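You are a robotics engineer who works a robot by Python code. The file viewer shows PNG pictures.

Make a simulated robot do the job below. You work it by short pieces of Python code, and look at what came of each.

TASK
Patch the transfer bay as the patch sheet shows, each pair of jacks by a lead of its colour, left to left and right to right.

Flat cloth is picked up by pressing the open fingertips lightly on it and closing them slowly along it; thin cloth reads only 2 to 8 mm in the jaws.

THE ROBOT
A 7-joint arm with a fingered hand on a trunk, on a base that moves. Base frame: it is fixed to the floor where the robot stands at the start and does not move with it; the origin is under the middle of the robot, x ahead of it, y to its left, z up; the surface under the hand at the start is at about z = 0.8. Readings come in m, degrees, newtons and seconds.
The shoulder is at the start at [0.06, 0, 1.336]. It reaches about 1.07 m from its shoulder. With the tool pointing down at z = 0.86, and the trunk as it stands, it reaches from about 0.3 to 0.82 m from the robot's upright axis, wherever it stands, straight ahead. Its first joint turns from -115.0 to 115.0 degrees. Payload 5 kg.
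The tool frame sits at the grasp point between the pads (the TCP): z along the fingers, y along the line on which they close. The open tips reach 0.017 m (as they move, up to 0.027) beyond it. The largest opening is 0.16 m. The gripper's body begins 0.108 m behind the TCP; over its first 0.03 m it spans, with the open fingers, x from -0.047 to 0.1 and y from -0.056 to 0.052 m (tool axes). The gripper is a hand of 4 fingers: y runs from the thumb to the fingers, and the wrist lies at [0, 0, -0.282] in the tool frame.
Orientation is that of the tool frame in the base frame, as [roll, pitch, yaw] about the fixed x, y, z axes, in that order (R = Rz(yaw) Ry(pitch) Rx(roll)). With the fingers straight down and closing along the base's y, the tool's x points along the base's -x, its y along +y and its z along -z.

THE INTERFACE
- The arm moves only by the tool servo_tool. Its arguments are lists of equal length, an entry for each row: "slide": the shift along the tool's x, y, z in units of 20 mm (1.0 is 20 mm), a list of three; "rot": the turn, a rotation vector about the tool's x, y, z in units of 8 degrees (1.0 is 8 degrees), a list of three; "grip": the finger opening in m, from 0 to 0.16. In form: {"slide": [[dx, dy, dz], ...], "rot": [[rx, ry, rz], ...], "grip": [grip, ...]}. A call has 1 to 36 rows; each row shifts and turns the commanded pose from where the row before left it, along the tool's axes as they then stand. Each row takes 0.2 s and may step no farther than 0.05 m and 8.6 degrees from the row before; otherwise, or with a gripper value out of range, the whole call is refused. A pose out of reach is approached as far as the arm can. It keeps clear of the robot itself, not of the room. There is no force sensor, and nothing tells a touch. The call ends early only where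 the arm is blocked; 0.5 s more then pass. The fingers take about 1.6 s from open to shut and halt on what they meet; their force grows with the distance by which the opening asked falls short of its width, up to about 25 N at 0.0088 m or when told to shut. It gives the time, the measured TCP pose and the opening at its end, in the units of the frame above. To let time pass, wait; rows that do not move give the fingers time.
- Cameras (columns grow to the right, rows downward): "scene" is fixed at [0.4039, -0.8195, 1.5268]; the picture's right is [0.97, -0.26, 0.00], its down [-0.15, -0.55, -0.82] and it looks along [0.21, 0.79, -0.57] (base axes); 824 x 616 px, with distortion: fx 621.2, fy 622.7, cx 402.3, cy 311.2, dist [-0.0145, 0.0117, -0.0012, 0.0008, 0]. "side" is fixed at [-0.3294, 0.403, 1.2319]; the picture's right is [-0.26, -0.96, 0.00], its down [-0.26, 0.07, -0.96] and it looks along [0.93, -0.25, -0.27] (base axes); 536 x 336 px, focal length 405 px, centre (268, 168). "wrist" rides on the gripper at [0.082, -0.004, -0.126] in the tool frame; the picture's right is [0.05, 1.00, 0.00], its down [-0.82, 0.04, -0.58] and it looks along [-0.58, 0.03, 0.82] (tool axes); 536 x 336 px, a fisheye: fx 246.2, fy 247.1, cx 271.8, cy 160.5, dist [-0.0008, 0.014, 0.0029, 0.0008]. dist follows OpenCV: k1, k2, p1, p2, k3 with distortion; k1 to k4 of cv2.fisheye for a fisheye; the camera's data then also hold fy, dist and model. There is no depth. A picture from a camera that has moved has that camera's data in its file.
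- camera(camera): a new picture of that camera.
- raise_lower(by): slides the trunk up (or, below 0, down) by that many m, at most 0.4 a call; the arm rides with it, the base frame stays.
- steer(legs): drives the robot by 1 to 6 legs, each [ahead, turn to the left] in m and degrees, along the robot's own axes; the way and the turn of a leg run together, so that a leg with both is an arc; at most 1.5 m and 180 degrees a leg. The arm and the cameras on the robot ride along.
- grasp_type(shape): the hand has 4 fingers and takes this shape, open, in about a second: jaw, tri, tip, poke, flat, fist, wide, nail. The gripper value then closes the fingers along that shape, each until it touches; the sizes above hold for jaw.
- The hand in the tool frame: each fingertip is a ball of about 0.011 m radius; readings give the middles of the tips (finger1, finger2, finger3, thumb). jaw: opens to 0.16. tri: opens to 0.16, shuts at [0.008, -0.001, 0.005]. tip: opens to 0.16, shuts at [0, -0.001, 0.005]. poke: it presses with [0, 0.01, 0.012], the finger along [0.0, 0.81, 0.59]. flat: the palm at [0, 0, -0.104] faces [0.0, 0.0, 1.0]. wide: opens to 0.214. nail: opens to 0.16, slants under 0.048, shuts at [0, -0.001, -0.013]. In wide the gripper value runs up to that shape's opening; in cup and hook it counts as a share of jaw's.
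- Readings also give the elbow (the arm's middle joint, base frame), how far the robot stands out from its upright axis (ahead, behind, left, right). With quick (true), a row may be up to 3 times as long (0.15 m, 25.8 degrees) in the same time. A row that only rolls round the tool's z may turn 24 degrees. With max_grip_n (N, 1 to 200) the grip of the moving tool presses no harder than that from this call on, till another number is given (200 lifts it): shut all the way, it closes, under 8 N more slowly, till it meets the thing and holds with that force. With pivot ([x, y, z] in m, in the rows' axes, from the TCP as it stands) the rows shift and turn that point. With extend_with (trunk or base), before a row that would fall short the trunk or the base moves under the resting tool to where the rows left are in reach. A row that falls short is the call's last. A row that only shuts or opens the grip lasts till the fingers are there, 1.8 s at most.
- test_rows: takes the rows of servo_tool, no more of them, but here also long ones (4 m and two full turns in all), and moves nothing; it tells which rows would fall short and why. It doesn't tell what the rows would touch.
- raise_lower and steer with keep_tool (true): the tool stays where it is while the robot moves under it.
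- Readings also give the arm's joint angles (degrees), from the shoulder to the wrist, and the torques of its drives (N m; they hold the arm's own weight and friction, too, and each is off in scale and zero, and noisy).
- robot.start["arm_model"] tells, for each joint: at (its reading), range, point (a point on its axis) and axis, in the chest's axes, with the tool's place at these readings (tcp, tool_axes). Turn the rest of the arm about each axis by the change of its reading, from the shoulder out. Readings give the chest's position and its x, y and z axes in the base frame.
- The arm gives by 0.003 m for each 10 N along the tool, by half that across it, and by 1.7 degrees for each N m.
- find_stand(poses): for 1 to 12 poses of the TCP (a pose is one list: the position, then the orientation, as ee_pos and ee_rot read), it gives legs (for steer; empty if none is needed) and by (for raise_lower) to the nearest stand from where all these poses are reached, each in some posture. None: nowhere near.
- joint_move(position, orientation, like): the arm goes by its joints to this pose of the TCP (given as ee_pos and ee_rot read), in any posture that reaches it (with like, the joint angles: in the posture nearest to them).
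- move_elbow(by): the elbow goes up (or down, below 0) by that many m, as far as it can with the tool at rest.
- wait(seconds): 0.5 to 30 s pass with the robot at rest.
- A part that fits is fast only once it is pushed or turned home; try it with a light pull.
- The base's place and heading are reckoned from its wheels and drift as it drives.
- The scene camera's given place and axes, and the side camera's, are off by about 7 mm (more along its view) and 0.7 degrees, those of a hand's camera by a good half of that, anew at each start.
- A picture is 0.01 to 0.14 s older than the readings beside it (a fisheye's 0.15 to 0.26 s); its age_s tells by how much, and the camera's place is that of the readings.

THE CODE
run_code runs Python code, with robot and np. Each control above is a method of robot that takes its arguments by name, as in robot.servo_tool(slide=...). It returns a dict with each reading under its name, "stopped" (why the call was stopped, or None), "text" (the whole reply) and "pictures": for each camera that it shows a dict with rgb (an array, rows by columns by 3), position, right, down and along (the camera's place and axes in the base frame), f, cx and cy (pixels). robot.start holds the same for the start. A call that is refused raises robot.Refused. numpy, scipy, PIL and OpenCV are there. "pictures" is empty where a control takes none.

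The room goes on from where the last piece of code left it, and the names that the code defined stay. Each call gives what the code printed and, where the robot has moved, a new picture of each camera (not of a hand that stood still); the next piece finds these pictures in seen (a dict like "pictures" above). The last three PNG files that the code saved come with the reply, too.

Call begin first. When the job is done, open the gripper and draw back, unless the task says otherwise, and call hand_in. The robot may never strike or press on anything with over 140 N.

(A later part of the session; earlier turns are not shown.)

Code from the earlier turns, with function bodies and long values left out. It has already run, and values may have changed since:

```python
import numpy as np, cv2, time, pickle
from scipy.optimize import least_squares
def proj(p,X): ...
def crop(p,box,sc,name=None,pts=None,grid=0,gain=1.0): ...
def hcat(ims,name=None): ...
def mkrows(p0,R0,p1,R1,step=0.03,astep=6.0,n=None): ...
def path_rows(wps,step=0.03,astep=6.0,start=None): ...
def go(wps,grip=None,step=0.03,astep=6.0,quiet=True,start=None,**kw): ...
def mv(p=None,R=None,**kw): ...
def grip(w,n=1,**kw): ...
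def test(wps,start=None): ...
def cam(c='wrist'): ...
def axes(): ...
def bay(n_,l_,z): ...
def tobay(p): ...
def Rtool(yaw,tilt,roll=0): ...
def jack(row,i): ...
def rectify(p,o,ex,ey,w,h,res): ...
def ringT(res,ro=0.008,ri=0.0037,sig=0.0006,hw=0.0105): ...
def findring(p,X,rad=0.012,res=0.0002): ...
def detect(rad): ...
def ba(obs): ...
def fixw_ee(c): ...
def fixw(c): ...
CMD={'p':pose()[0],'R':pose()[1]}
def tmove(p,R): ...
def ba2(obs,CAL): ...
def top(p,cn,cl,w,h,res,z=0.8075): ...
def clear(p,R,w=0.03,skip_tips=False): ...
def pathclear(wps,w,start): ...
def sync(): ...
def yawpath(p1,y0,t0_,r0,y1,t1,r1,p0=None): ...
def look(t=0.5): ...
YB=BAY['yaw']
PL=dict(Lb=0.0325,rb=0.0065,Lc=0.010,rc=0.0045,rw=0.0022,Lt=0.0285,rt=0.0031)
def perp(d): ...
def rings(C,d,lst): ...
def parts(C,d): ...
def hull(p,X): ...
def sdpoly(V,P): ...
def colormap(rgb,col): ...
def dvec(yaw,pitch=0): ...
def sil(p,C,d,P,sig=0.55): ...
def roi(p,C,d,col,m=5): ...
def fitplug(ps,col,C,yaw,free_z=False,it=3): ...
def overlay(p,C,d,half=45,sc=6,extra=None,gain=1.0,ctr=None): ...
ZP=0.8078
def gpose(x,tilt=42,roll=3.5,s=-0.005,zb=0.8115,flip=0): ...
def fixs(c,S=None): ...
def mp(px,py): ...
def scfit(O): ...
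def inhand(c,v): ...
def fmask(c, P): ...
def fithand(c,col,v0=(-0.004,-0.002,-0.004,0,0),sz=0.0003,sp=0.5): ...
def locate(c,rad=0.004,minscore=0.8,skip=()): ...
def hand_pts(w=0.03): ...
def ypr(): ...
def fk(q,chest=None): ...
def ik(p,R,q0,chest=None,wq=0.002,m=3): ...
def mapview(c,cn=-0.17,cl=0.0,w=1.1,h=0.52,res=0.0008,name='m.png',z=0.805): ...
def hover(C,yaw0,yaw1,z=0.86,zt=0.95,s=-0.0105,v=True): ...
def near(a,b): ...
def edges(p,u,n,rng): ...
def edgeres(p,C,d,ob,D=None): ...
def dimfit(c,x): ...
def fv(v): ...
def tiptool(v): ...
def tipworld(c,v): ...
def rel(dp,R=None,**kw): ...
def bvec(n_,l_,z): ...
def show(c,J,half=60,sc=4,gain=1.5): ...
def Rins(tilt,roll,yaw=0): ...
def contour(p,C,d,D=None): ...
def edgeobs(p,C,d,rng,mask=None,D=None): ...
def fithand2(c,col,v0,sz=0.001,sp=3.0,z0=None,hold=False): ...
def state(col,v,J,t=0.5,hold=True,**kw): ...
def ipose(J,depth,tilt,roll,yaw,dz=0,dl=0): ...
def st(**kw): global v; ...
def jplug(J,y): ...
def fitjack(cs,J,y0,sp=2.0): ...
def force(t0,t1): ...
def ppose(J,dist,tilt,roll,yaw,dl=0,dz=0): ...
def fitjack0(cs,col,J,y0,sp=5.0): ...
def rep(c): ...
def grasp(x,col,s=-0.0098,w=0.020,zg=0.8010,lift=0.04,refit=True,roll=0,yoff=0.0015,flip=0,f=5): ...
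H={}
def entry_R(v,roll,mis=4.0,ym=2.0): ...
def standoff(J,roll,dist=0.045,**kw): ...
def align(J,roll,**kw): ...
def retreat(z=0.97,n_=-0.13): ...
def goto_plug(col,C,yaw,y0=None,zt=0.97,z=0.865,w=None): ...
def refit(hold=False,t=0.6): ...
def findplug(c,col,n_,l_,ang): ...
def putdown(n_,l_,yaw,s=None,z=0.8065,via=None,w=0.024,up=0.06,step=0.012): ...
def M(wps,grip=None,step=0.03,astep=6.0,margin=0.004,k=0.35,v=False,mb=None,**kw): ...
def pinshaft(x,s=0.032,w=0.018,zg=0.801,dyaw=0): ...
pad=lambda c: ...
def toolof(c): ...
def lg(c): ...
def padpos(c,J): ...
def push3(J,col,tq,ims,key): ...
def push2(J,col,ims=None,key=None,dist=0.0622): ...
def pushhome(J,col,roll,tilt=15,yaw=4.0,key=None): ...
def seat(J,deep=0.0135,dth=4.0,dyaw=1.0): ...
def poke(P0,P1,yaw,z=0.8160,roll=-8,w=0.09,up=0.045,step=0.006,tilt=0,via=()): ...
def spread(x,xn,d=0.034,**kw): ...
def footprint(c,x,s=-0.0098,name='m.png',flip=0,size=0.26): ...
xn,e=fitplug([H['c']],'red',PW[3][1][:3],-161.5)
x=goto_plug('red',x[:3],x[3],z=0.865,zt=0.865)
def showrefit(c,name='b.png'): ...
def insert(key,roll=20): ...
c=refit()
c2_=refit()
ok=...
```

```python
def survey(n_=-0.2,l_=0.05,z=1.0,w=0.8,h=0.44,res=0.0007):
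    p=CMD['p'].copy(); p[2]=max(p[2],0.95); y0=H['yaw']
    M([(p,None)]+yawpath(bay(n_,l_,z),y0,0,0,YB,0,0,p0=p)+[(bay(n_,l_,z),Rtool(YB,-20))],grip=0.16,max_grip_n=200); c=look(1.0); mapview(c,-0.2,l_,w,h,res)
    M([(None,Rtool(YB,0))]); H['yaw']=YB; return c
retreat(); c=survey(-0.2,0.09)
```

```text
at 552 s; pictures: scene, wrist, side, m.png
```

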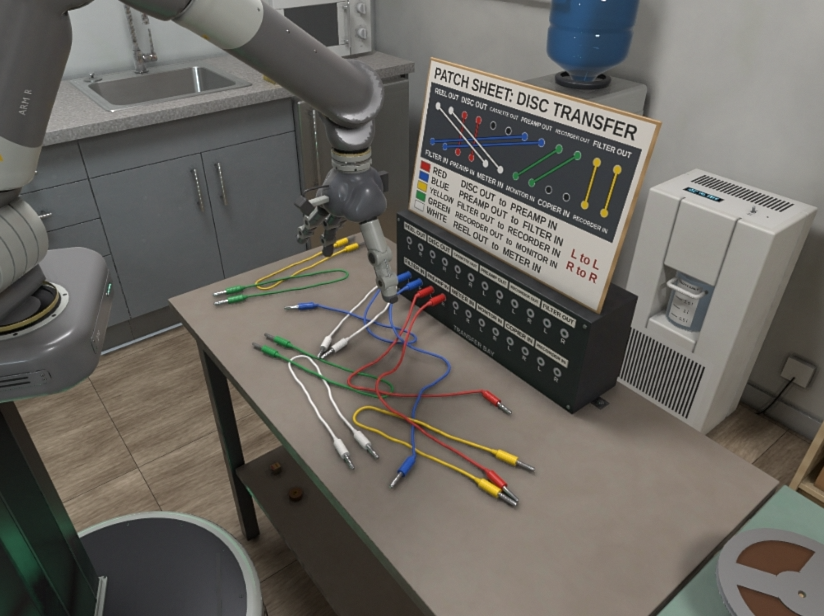

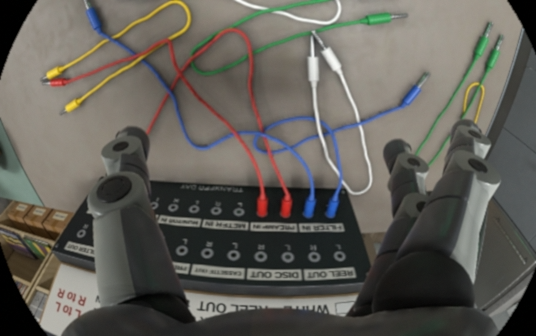

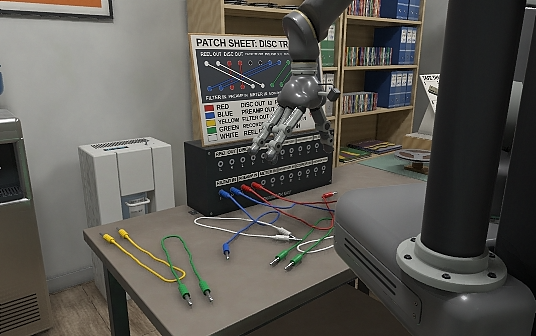

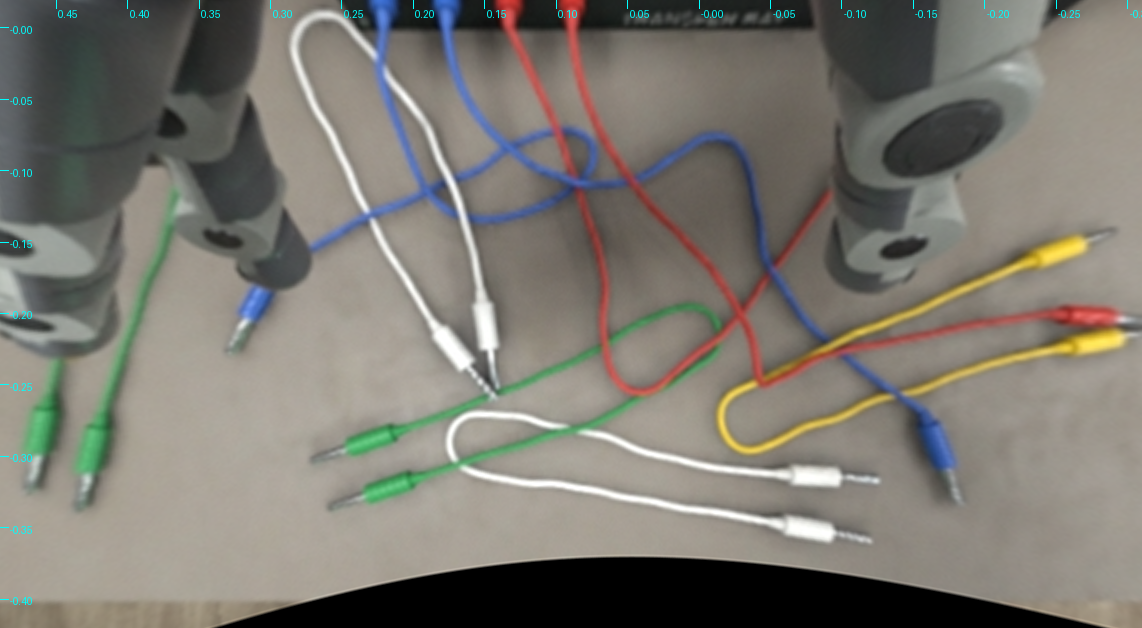

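```python
xa=findplug(c,'white',-0.207,0.150,-82); xb=findplug(c,'white',-0.222,0.173,-50)
xa=goto_plug('white',xa[:3],xa[3],w=0.09,z=0.875)
poke(bay(-0.199,0.168,0),bay(-0.222,0.222,0),xa[3])
x=goto_plug('white',xa[:3],xa[3],z=0.875,zt=0.875); footprint(H['c'],x)
```

```text
white [-0.2094  0.149 ] yaw -147.9 e 0.18
white [-0.2246  0.172 ] yaw -119.0 e 0.18
bay [-0.1991  0.1502  0.8747] err [ 0.2 -0.5 -0.3] ang 0.24 w 0.0903 q [-9.2, 32.2, 5.9, 114.0, -16.0, 39.8, 66.7]
white at [-0.2321  0.1471  0.8078] yaw -167.5 e 0.55
poke z err 1.7 1.8
bay [-0.2223  0.1447  0.8751] err [-0.4 -0.7  0.1] ang 0.20 w 0.0907 q [-11.7, 29.9, 1.6, 118.0, -11.0, 37.3, 82.2]
white at [-0.2629  0.1532  0.8078] yaw -262.3 e 0.34
at 571 s; pictures: scene, wrist, side, m.png
```

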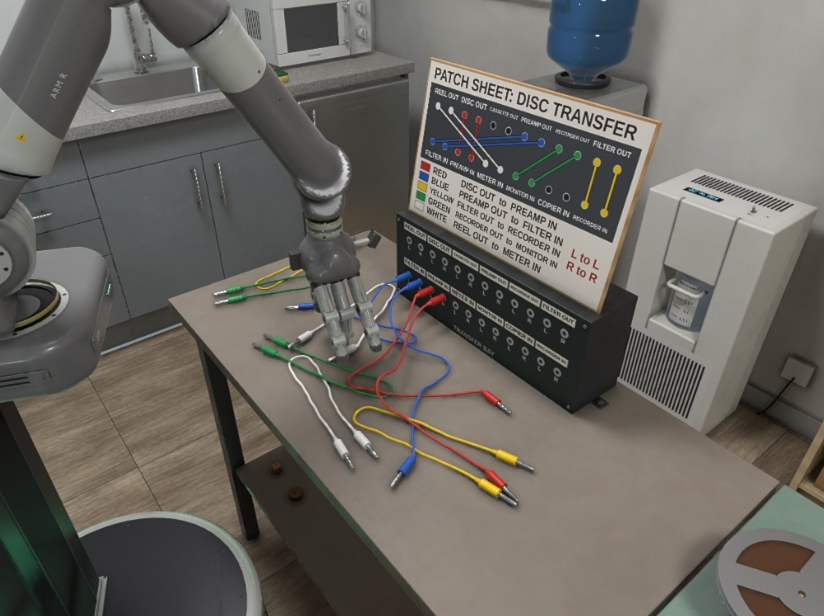

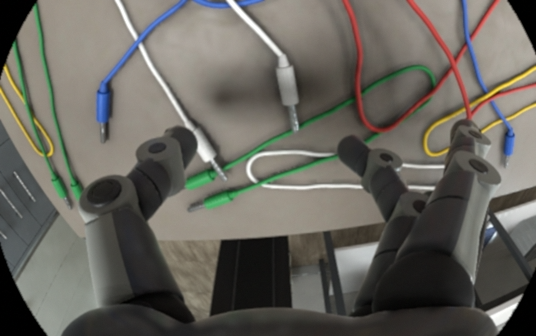

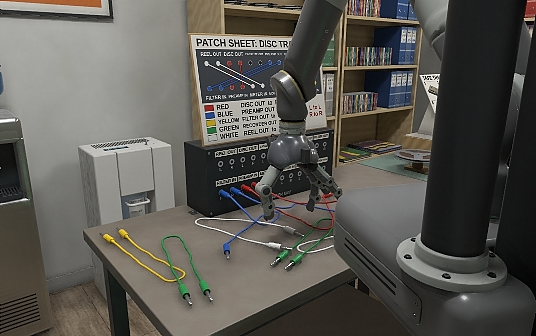

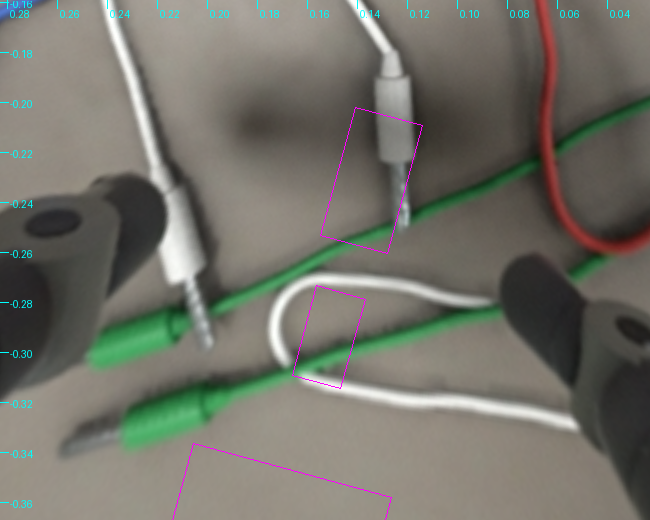

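```python
def gradimg(c):
    if 'gx' not in c:
        f=cv2.GaussianBlur(np.sqrt(c['rgb'].astype(np.float32)+5)*16,(0,0),0.8); c['gx']=cv2.Sobel(f,cv2.CV_32F,1,0)/8; c['gy']=cv2.Sobel(f,cv2.CV_32F,0,1)/8
    return c['gx'],c['gy']
def escore(c,u,n,w,cap=7):
    gx,gy=gradimg(c); sh=u.shape[:-1]; U=u.reshape(1,-1,2).astype(np.float32) if u.size<60000 else None
    U=u.reshape(-1,u.shape[-2],2).astype(np.float32)
    a=cv2.remap(gx,U[...,0],U[...,1],cv2.INTER_LINEAR); b=cv2.remap(gy,U[...,0],U[...,1],cv2.INTER_LINEAR)
    g=np.linalg.norm(a*n[:,0,None]+b*n[:,1,None],axis=-1); return (np.minimum(g,cap)*w).sum(-1)/w.sum()/cap
KW=np.array([1,0.5,0.6,1.5,1.5,0.8])
def fitplug_e(c,C,yaw,rad=0.005,dy=10):
    best=(-1,); C=np.array(C,float); g=np.arange(-rad,rad+1e-6,0.0005); off=np.array([[a,b,0] for a in g for b in g])
    du=proj(c,C+off)-proj(c,C)
    for yw in np.arange(yaw-dy,yaw+dy+.1,2):
        u,n,K=contour(c,C,dvec(yw)); w=KW[K]*(~fmask(c,u)); s=escore(c,u[None]+du[:,None],n,w); j=s.argmax()
        if s[j]>best[0]: best=(s[j],C+off[j],yw)
    y=np.r_[best[1][:2],best[2],0,0]
    def un(y): return np.r_[y[:2],C[2]],dvec(y[2]),dict(PL,dc=y[3],rt=PL['rt']+y[4])
    for rng in (1.8,1.2):
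        C_,d,D=un(y); ob=edgeobs(c,C_,d,rng,lambda P:fmask(c,P),D)
        y=least_squares(lambda y:np.r_[edgeres(c,*un(y)[:2],ob,un(y)[2]),y[3]/0.0003,y[4]/0.0002],y,x_scale=[.001,.001,1,.001,.001],loss='cauchy',f_scale=1.5).x
    return np.r_[y[:2],C[2],y[2],0],float(0.5*(1-best[0]))
_fitplug=fitplug
def fitplug(ps,col,C,yaw,**kw):
    if col=='white': return fitplug_e(ps[0],C,yaw)
    return _fitplug(ps,col,C,yaw,**kw)
_fithand=fithand
def fithand(c,col,v0,sz=0.0003,sp=0.5):
    if col!='white': return _fithand(c,col,v0,sz,sp)
    best=(-1,)
    for dx in np.arange(-0.004,0.0041,0.0005):
        for dy in (-0.001,-0.0005,0,0.0005,0.001):
            for da in (-3,-1.5,0,1.5,3):
                v=np.array(v0)+[dx,dy,0,da,0]; u,n,K=contour(c,*inhand(c,v)); s=escore(c,u[None],n,KW[K]*(~fmask(c,u)))[0]
                if s>best[0]: best=(s,v)
    return best[1],0.5*(1-best[0])
_fitjack0=fitjack0
def fitjack0(cs,col,J,y0,sp=5.0):
    if col!='white': return _fitjack0(cs,col,J,y0,sp)
    c=cs[0]; best=(-1,)
    for dep in np.arange(max(0.002,y0[0]-0.012),min(0.032,y0[0]+0.012),0.0005):
        for yw in (-3,-2,-1,0,1,2,3):
            y=np.array([dep,yw,y0[2]]); u,n,K=contour(c,*jplug(J,y)); s=escore(c,u[None],n,np.array([1,0,0,2,3,0.7])[K]*(~fmask(c,u)),cap=12)[0]
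            if s>best[0]: best=(s,y)
    return best[1],0.5*(1-best[0])
c=H['c']; t=time.time(); x=findplug(c,'white',-0.206,0.126,-86); print(time.time()-t)
hcat([overlay(c,x[:3],dvec(x[3]),half=50,sc=5),footprint(c,x,name=None)],'m.png')
```

```text
white [-0.2048  0.1252] yaw -152.9 e -0.00
0.3554830551147461
at 571 s; pictures: m.png
```

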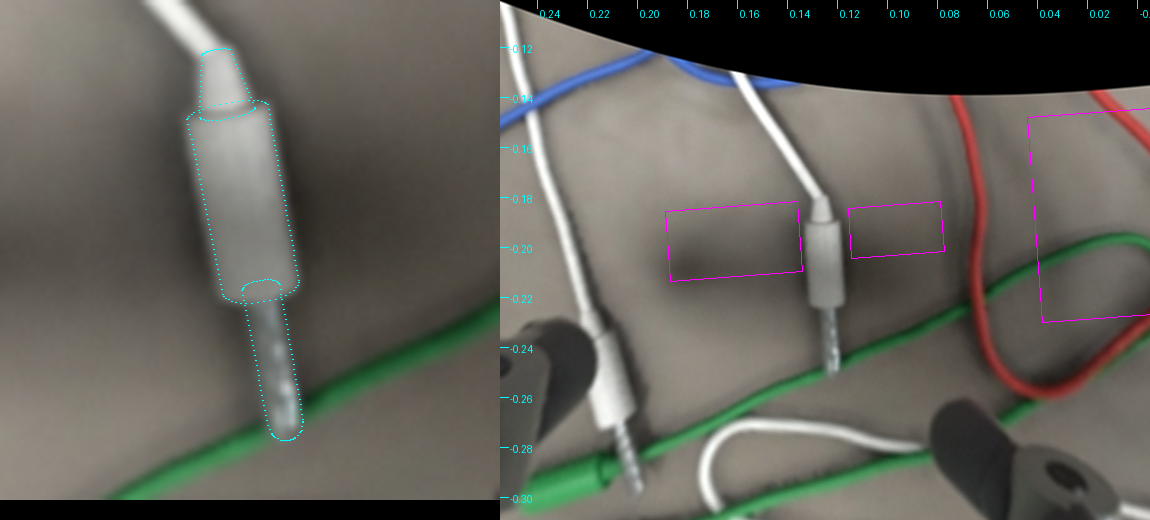

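```python
escore.__defaults__=(14,)
x=goto_plug('white',x[:3],x[3],z=0.865,zt=0.865)
ok=grasp(x,'white')
if ok:
    grip(0.0,max_grip_n=10)
    M([(bay(-0.20,0.12,0.93),None)],step=0.012,margin=-0.02)
    M(yawpath(bay(-0.17,0.06,0.94),x[3],0,0,YB,0,0),step=0.012,astep=5,v=True); c=refit(); showrefit(c)
```

```text
bay [-0.1961  0.1245  0.8663] err [-1.1 -2.   1.3] ang 0.31 w 0.0907 q [-7.6, 34.1, 4.7, 112.1, -15.0, 39.8, 68.0]
white at [-0.2043  0.1257  0.8078] yaw -153.4 e 0.04
refit [-0.1 -0.7] 0.2 0.05
z down 0.8000 shut 0.8035  w 0.0048 0.0048 q [-8.4, 36.9, 3.6, 112.1, -13.7, 36.1, 69.0]
in hand [-8.5  -0.79 -6.05  0.32  0.6 ] tip [-53.7  -0.5  -6.5] 1.09
bay [-0.1694  0.0607  0.9416] err [0.3 0.8 1.6] ang 0.24 w 0.0032 q [25.6, 37.1, 40.3, 103.4, -46.2, 59.6, -100.2]
refit [-9.01 -1.   -6.16 -0.17 -0.25] tip [-54.2  -1.1  -6. ] e 0.98 w 0.0032
at 595 s; pictures: scene, wrist, side, a.png, b.png
```

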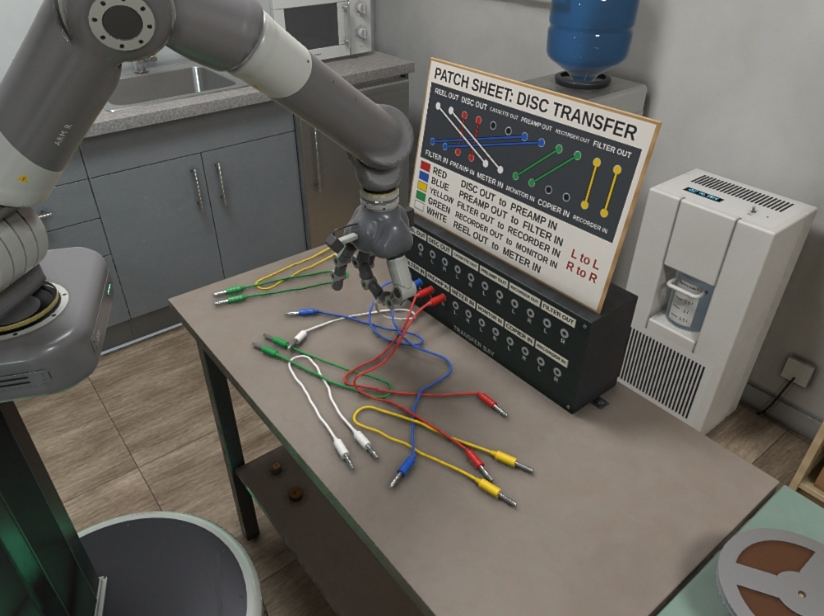

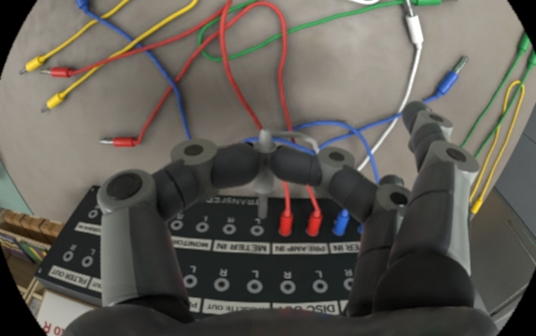

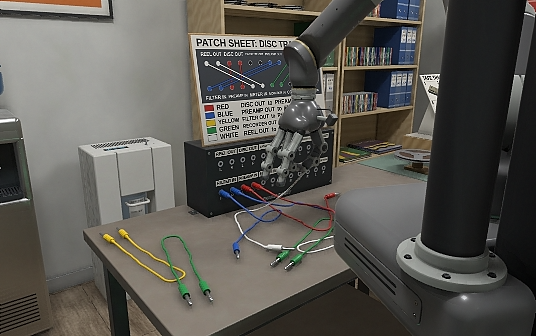

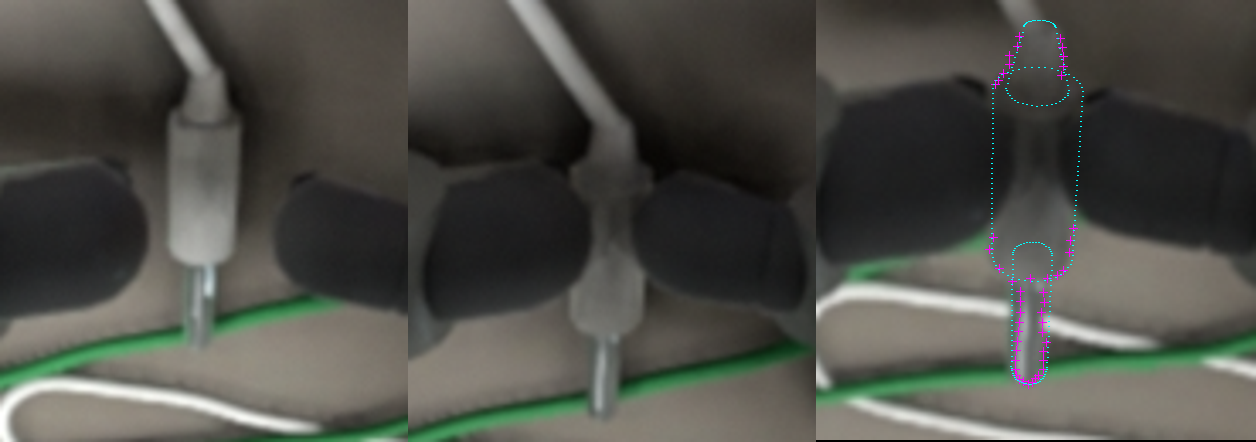

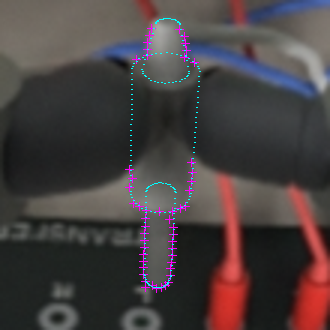

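```python
def zfromw(w): 
    hs=0.0164+(w-0.008)/2; return -0.0128+np.sqrt(max(0.0175**2-hs**2,1e-6))
print([round(zfromw(w),4) for w in (0.0045,0.0048,0.006,0.008)])
H['z0']=-0.0046; V=[]
for c_ in (H['c'],c):
    v_,ob,e=fithand2(c_,'white',H['v'],sz=0.0007,sp=3,z0=H['z0']); V.append(v_); print(fv(v_),np.round(tiptool(v_)[0]*1000,1),e)
H['v']=np.mean(V,0)
ok=insert(('B',5))
```

```text
[np.float64(-0.0032), np.float64(-0.0035), np.float64(-0.0045), np.float64(-0.0067)]
[-9.6  -0.81 -4.7   0.34  1.12] [-54.8  -0.5  -5.6] 1.0360859160469318
[-10.18  -1.    -4.76  -0.14   0.1 ] [-55.4  -1.1  -4.8] 0.9219036905086904
bay [-0.0992  0.0583  0.8597] err [-0.5  2.4 -1.1] ang 0.22 w 0.0032 q [30.5, 59.3, 44.4, 85.4, -38.8, 61.3, -117.7]
tip n,l,z [-8.8  0.9 -0.2] dir l,z 0.2 4.5 v [-10.03  -0.92  -4.73   0.04   0.59] e 1.06 rings 4 w 0.0032 lag [ 0.1 -0.6  0.2]
tip n,l,z [-8.4 -1.2  0.1] dir l,z 0.3 4.6 v [-10.05  -0.88  -4.73   0.15   0.6 ] e 1.32 rings 4 w 0.0032 lag [0.4 0.9 0.1]
tip n,l,z [-7.7 -0.5 -0.1] dir l,z 0.1 4.5 v [-10.08  -0.93  -4.73   0.01   0.6 ] e 1.28 rings 4 w 0.0032 lag [0.1 1.1 0.1]
tip n,l,z [-7.7 -0.5 -0.1] dir l,z 0.1 4.5 v [-10.06  -0.95  -4.73  -0.     0.6 ] e 1.23 rings 4 w 0.0032 lag [-0.1  1.5  0.2]
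entered: tip [ 5.3 -0.2  1.1] F [ 0.  -0.3  0.6] v [-10.21  -1.1   -4.74  -0.36   0.61]
clear [0.0463 0.0046 0.0285] off [ 0.3 -0.8 -3.3]
seated: F [ 5.   1.1 -0.3] lag [ 1.7  1.4 -0. ]
at 608 s; pictures: scene, wrist, side, b.png
```

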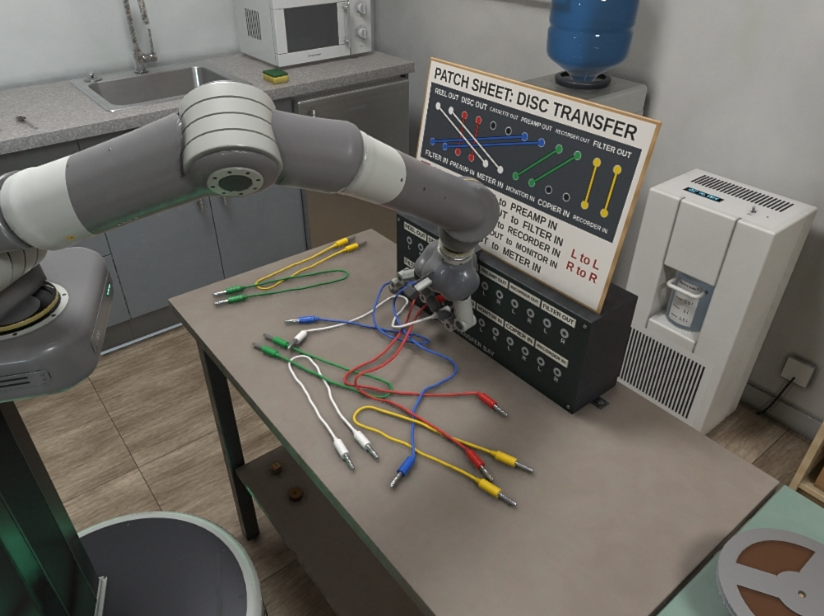

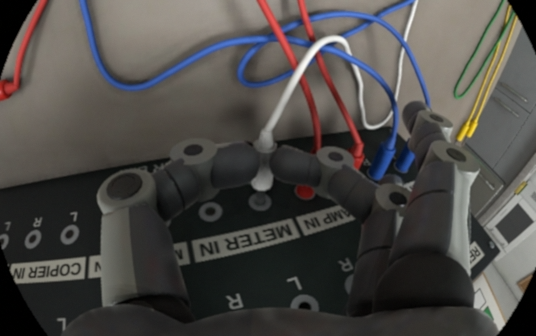

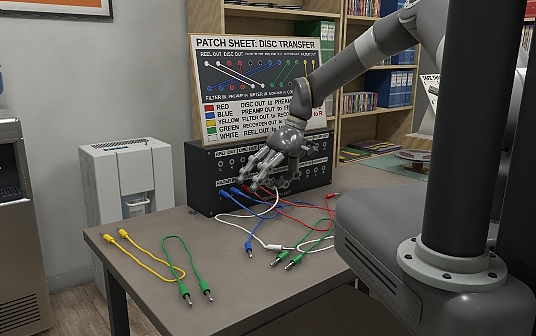

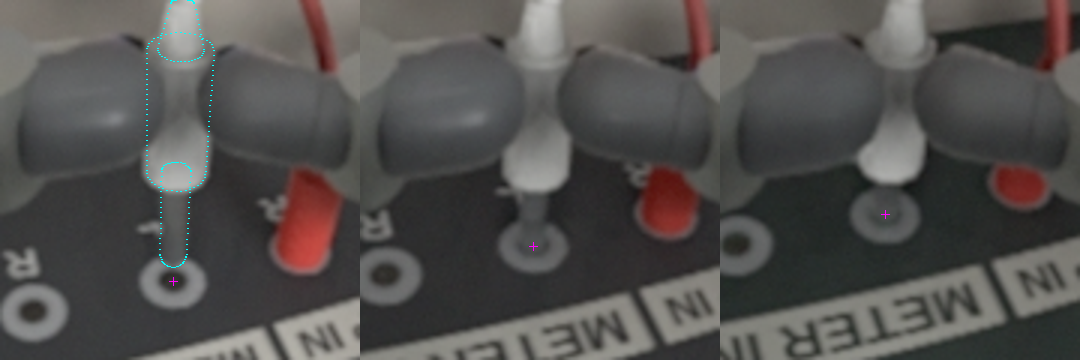

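```python
ok=pushhome(jack('B',5),'white',20,key=('B',5)); print(ok)
```

```text
released: depth 8.0 yaw 0.0 e 0.00
start: pad [-56.6  -0.1   0.2] F [ 2.3 -0.   1.7] w 0.0005
push (pad,F,w) [(-50.7, 13.5, 0.0007), (-40.9, 12.7, 0.0007), (-40.2, 19.2, 0.0011), (-39.8, 24.5, 0.0018)] lat [-0.3 -1.6]
final depth 28.0 e 0.00
True
at 629 s; pictures: scene, wrist, side, c.png
```

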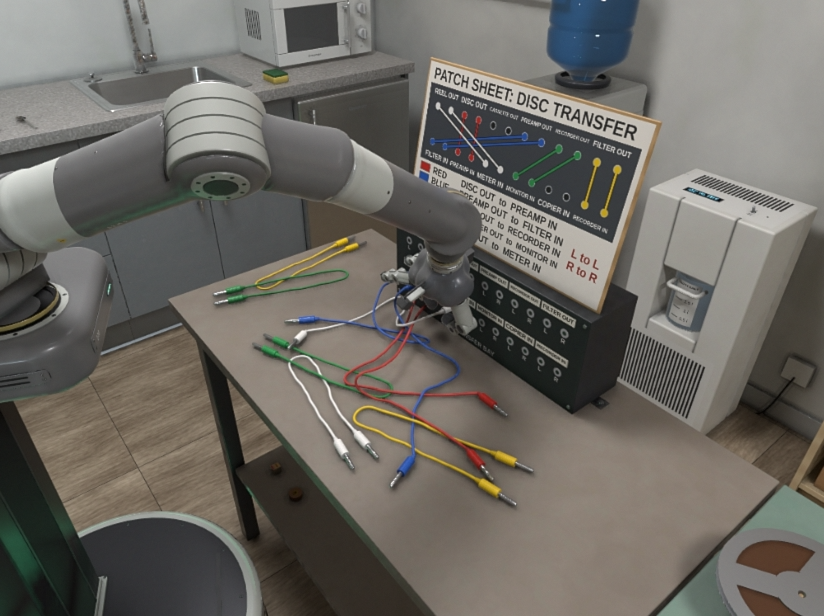

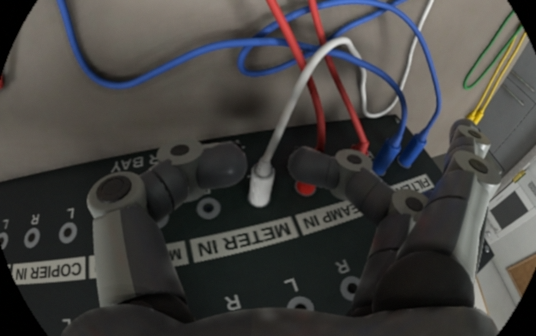

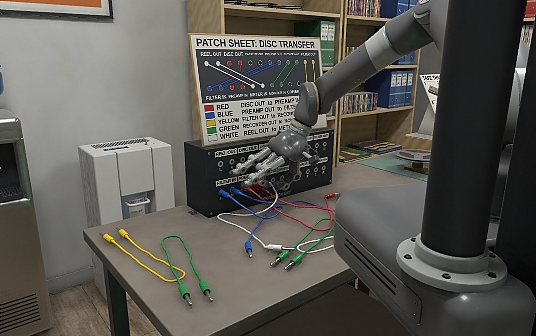

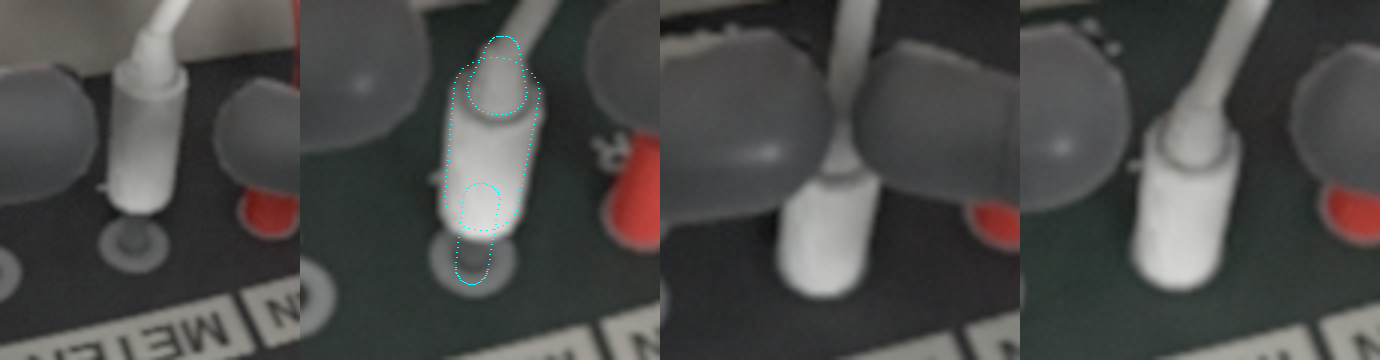

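```python
retreat()
x=goto_plug('white',bay(-0.3485,-0.0735,ZP),-77,w=0.09,z=0.875); xn,e=fitplug([H['c']],'white',bay(-0.312,-0.078,ZP),-67); print(tobay(xn[:3]),xn[3],e)
if e<0.2: spread(x,xn,0.030)
x=goto_plug('white',x[:3],x[3],z=0.868,zt=0.868); footprint(H['c'],x)
```

```text
bay [-0.3473 -0.0634  0.8761] err [-0.5 -0.5  1.1] ang 0.37 w 0.0894 q [32.9, 28.8, 17.4, 122.3, -25.3, 36.5, -26.1]
white at [-0.3474 -0.0752  0.8078] yaw -75.6 e 0.04
[-0.3109 -0.0798  0.8078] -70.3010954636706 0.040119520497948924
poke z err 0.5 -0.1
bay [-0.3464 -0.0652  0.8682] err [-0.3 -0.6  0.2] ang 0.00 w 0.0895 q [32.9, 29.8, 17.3, 122.3, -26.0, 35.0, -26.2]
white at [-0.3482 -0.0749  0.8078] yaw -76.5 e 0.04
at 646 s; pictures: scene, wrist, side, m.png
```

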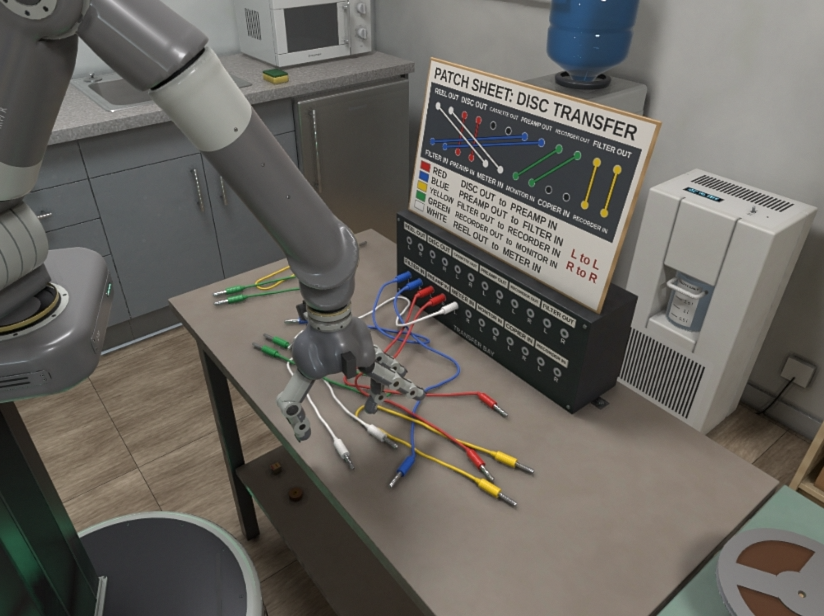

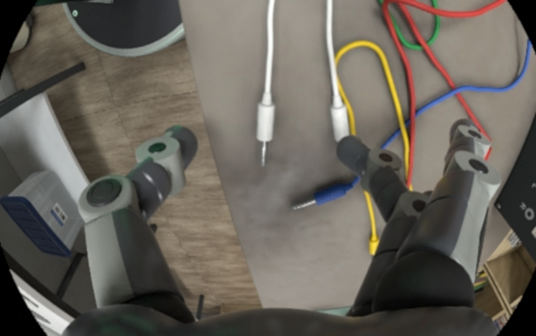

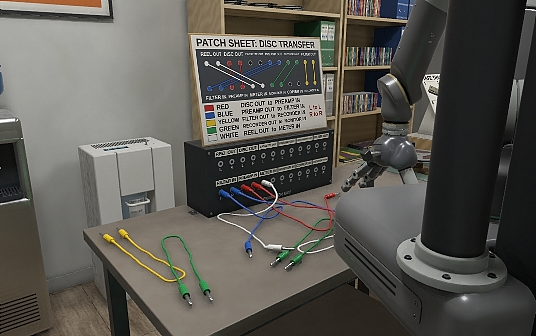

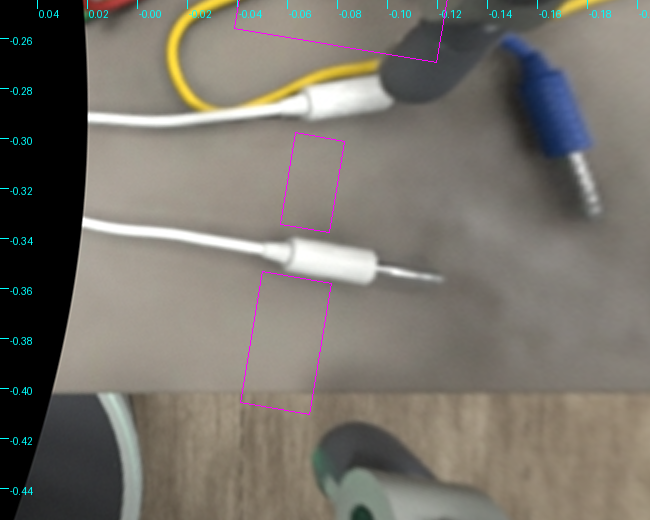

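```python
def zfix():
    """blend the depth from the hand's height with that from the opening"""
    H['z0']=float(np.clip(0.5*H['z0']+0.5*(zfromw(H['c']['w'])-0.0005),-0.008,-0.003)); v_,ob,e=fithand2(H['c'],H['col'],H['v'],sz=0.0007,sp=3,z0=H['z0']); H['v']=v_; print('z0 %.1f'%(H['z0']*1000),fv(v_))
def carry(wps,y1=None):
    """wps: (n,l,z,yaw) way points"""
    grip(0.0,max_grip_n=10); y0=H['yaw']; p0=CMD['p']; W=[]
    for n_,l_,z,yw in wps:
        W+=yawpath(bay(n_,l_,z),y0,0,0,yw,0,0,p0=p0); p0=bay(n_,l_,z); y0=yw
    M(W,step=0.012,astep=5,margin=-0.02,mb=0.004,v=True); H['yaw']=y0; c=refit(); showrefit(c,'d.png')
    dt=np.linalg.norm(tiptool(c['v'])[0]-tiptool(H['v'])[0]); print('tip moved %.1f mm'%(dt*1000))
    if dt<0.0025 and c['w']>0.001: H['v']=(H['v']+c['v'])/2; return True
    H['c2']=c; return False
ok=grasp(x,'white')
if ok:
    zfix(); ok=carry([(-0.33,-0.06,0.93,x[3]),(-0.16,0.0,0.95,YB)])
if ok: ok=insert(('B',6))
```

```text
refit [ 0.5 -1.3] -1.3 0.04
z down 0.8012 shut 0.8029  w 0.0073 0.0062 q [30.6, 33.2, 14.5, 122.1, -25.9, 30.9, -22.0]
in hand [-6.46 -1.42 -6.36 -0.81  1.62] tip [-51.6  -2.1  -7.6] 0.8
z0 -5.7 [-6.76 -1.41 -5.95 -0.81  1.88]
bay [-0.1599  0.0006  0.9516] err [-0.1  0.6  1.6] ang 0.51 w 0.0044 q [29.1, 39.5, 39.6, 97.2, -47.7, 63.5, -107.6]
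refit [-6.04 -1.23 -5.93  0.77  2.12] tip [-51.2  -0.6  -7.6] e 0.65 w 0.0044
tip moved 1.6 mm
bay [-0.0971  0.0201  0.8595] err [-0.5 -0.9 -0.7] ang 0.24 w 0.0044 q [30.8, 61.6, 43.3, 79.3, -40.5, 67.5, -123.7]
tip n,l,z [-10.   -0.1   0.2] dir l,z 0.7 4.7 v [-6.21 -0.73 -5.94  0.14  2.  ] e 0.75 rings 4 w 0.0044 lag [0.3 0.1 0.3]
entered: tip [ 4.9  1.1 -1.2] F [ 2.   0.4 -0.6] v [-6.62 -0.79 -5.95 -0.34  1.99]
clear [0.0474 0.0006 0.0211] off [-0.2  0.5 -5.4]
seated: F [ 1.9  1.  -1.9] lag [ 0.3 -0.6  1.2]
at 676 s; pictures: scene, wrist, side, a.png, d.png, b.png
```

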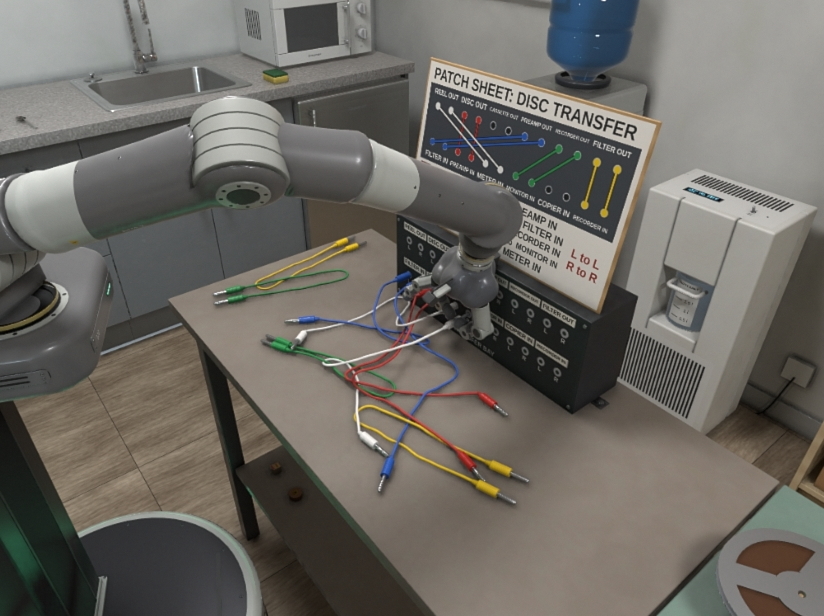

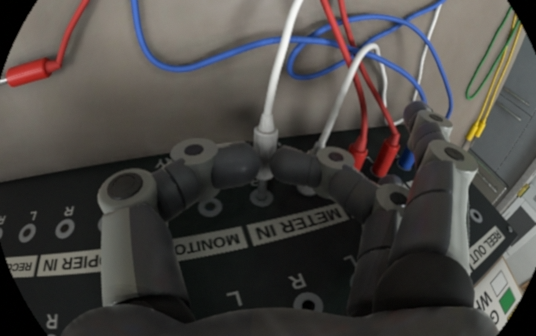

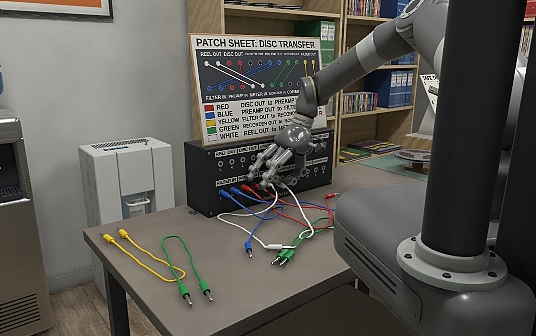

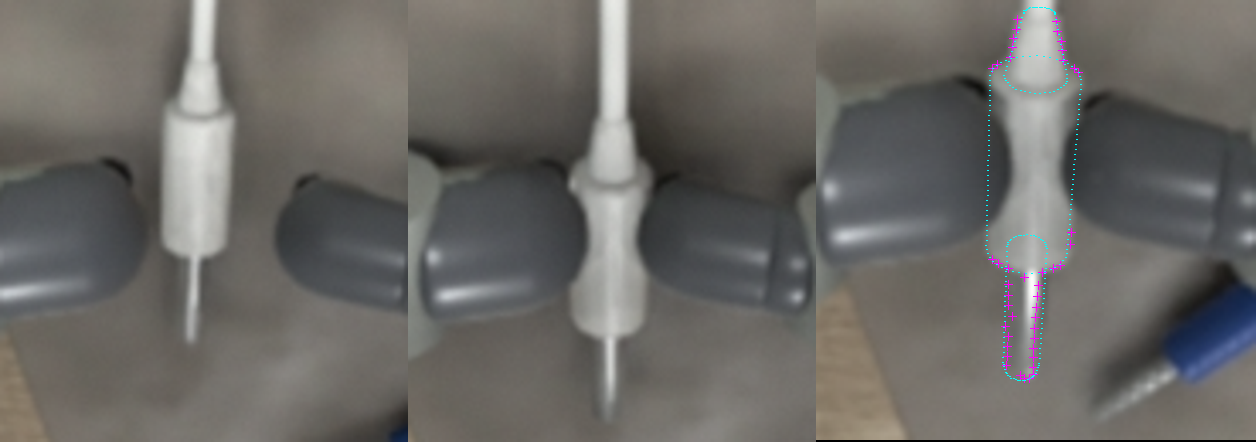

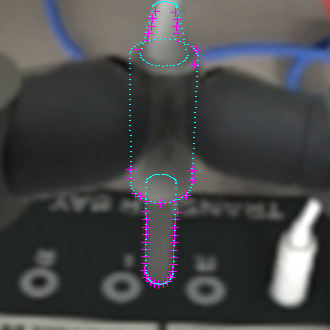

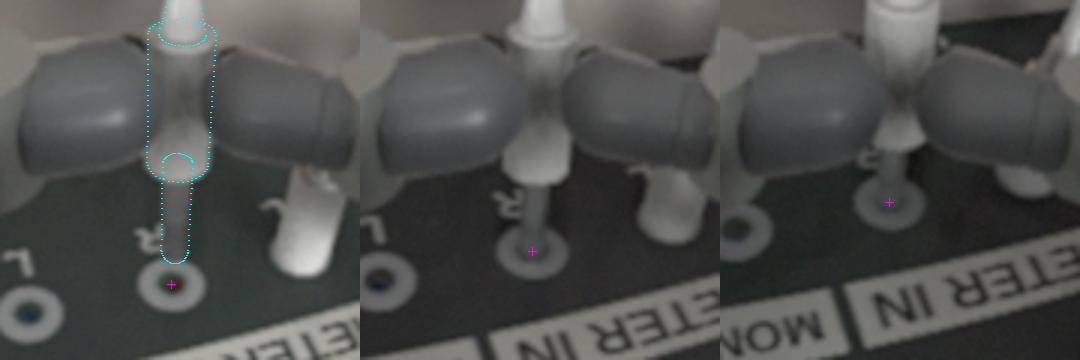

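```python
J=jack('B',6); ca=locate(look())
rel(bvec(-0.012,0,0),step=0.002); cb=locate(look())
best=None
for dx in (0.0,0.002):
    v0=np.array([dx,-0.001,-0.0059,0,-2]); v_,ob,e=fithand2(cb,'white',v0,sz=0.0007,sp=10,z0=H['z0']); T,d=tipworld(cb,v_); print(fv(v_),round(e,2),'tip',np.round((tobay(T)-tobay(J))*1000,1),np.round(np.degrees([d@axes()[1],d[2]]),1),'w',cb['w'])
    T,d=tipworld(ca,v_); print('   before',np.round((tobay(T)-tobay(J))*1000,1))
hcat([crop(ca,(225,120,305,230),6,gain=1.6),overlay(cb,*inhand(cb,v_),half=55,sc=6,ctr=(265,175),gain=1.6,extra=proj(cb,J))],'a.png')
```

```text
[ 0.87 -1.1  -5.87 -1.52 -1.18] 0.61 tip [-4.3 -0.8  2.7] [-0.1  4.8] w 0.0035
   before [ 6.5 -0.9  3.1]
[ 0.87 -1.1  -5.87 -1.52 -1.18] 0.61 tip [-4.3 -0.8  2.7] [-0.1  4.8] w 0.0035
   before [ 6.5 -0.9  3.1]
at 679 s; pictures: scene, wrist, side, a.png
```

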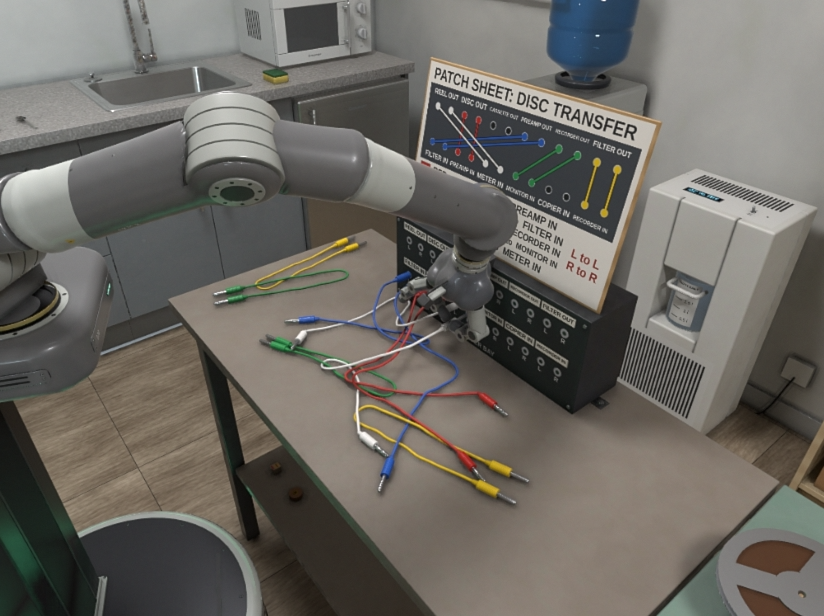

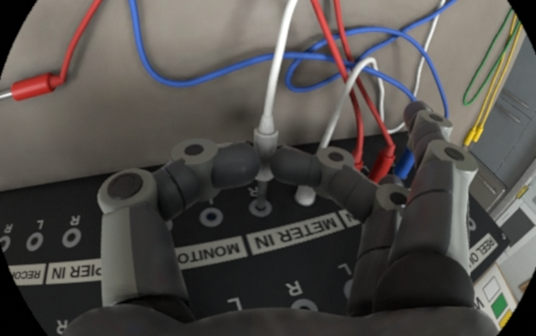

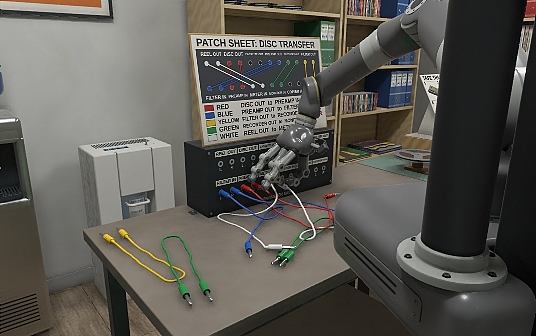

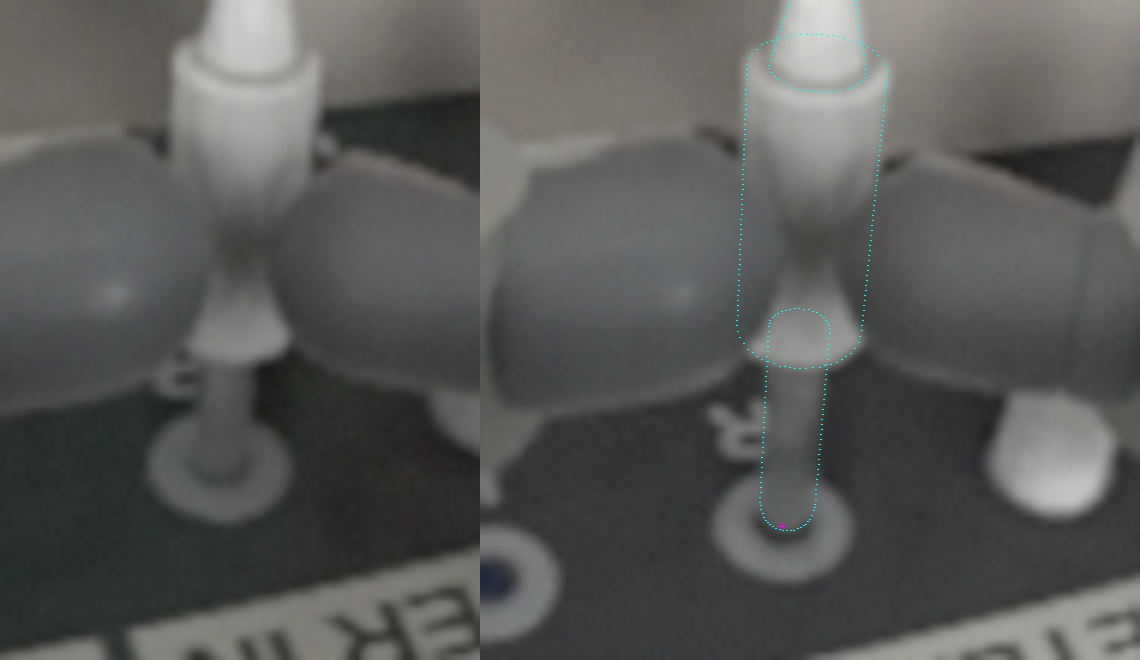

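```python
H['v']=v_
M([(CMD['p']+bvec(-0.03,0,0.012),None),(bay(-0.085,-0.03,0.885),Rtool(YB,0)),(bay(-0.062,-0.10,0.85),Rtool(YB,0))],step=0.01,astep=4,v=True); H['yaw']=YB
c=look(); footprint(c,np.r_[bay(-0.062,-0.10,ZP),YB,0])
```

```text
bay [-0.0613 -0.1012  0.8489] err [ 1.1 -0.8 -1.1] ang 0.43 w 0.0035 q [20.5, 63.9, 31.3, 63.5, -52.5, 71.9, -120.8]
at 684 s; pictures: scene, wrist, side, m.png
```

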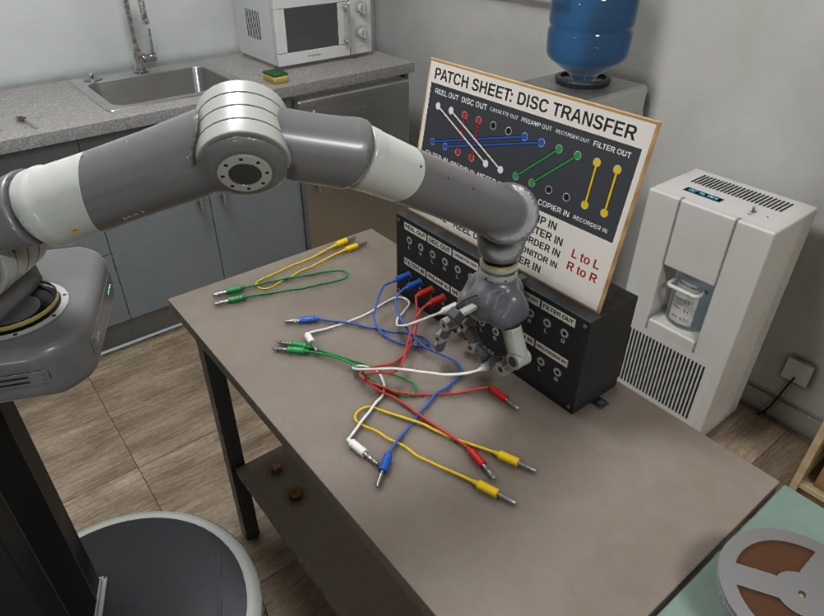

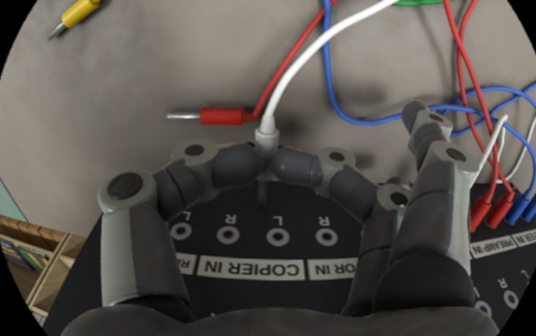

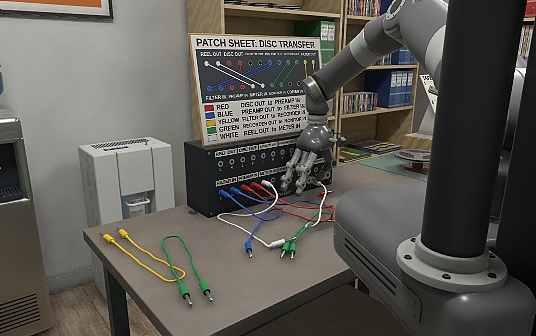

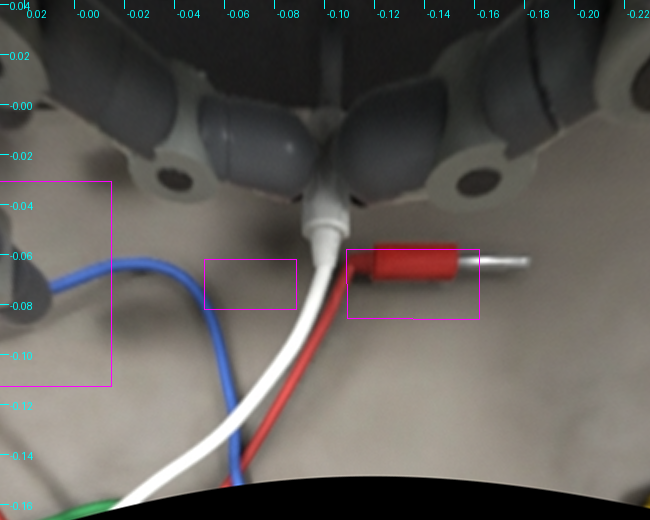

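```python
H['s']=0.0
c=putdown(-0.122,-0.145,YB,z=0.8035,w=0.022,up=0.045)
x=findplug(c,'white',-0.122,-0.145,90); hcat([overlay(c,x[:3],dvec(x[3]),half=50,sc=5),footprint(c,x,name=None)],'m.png')
```

```text
white [-0.1188 -0.1499] yaw 13.5 e 0.32
at 691 s; pictures: scene, wrist, side, m.png
```

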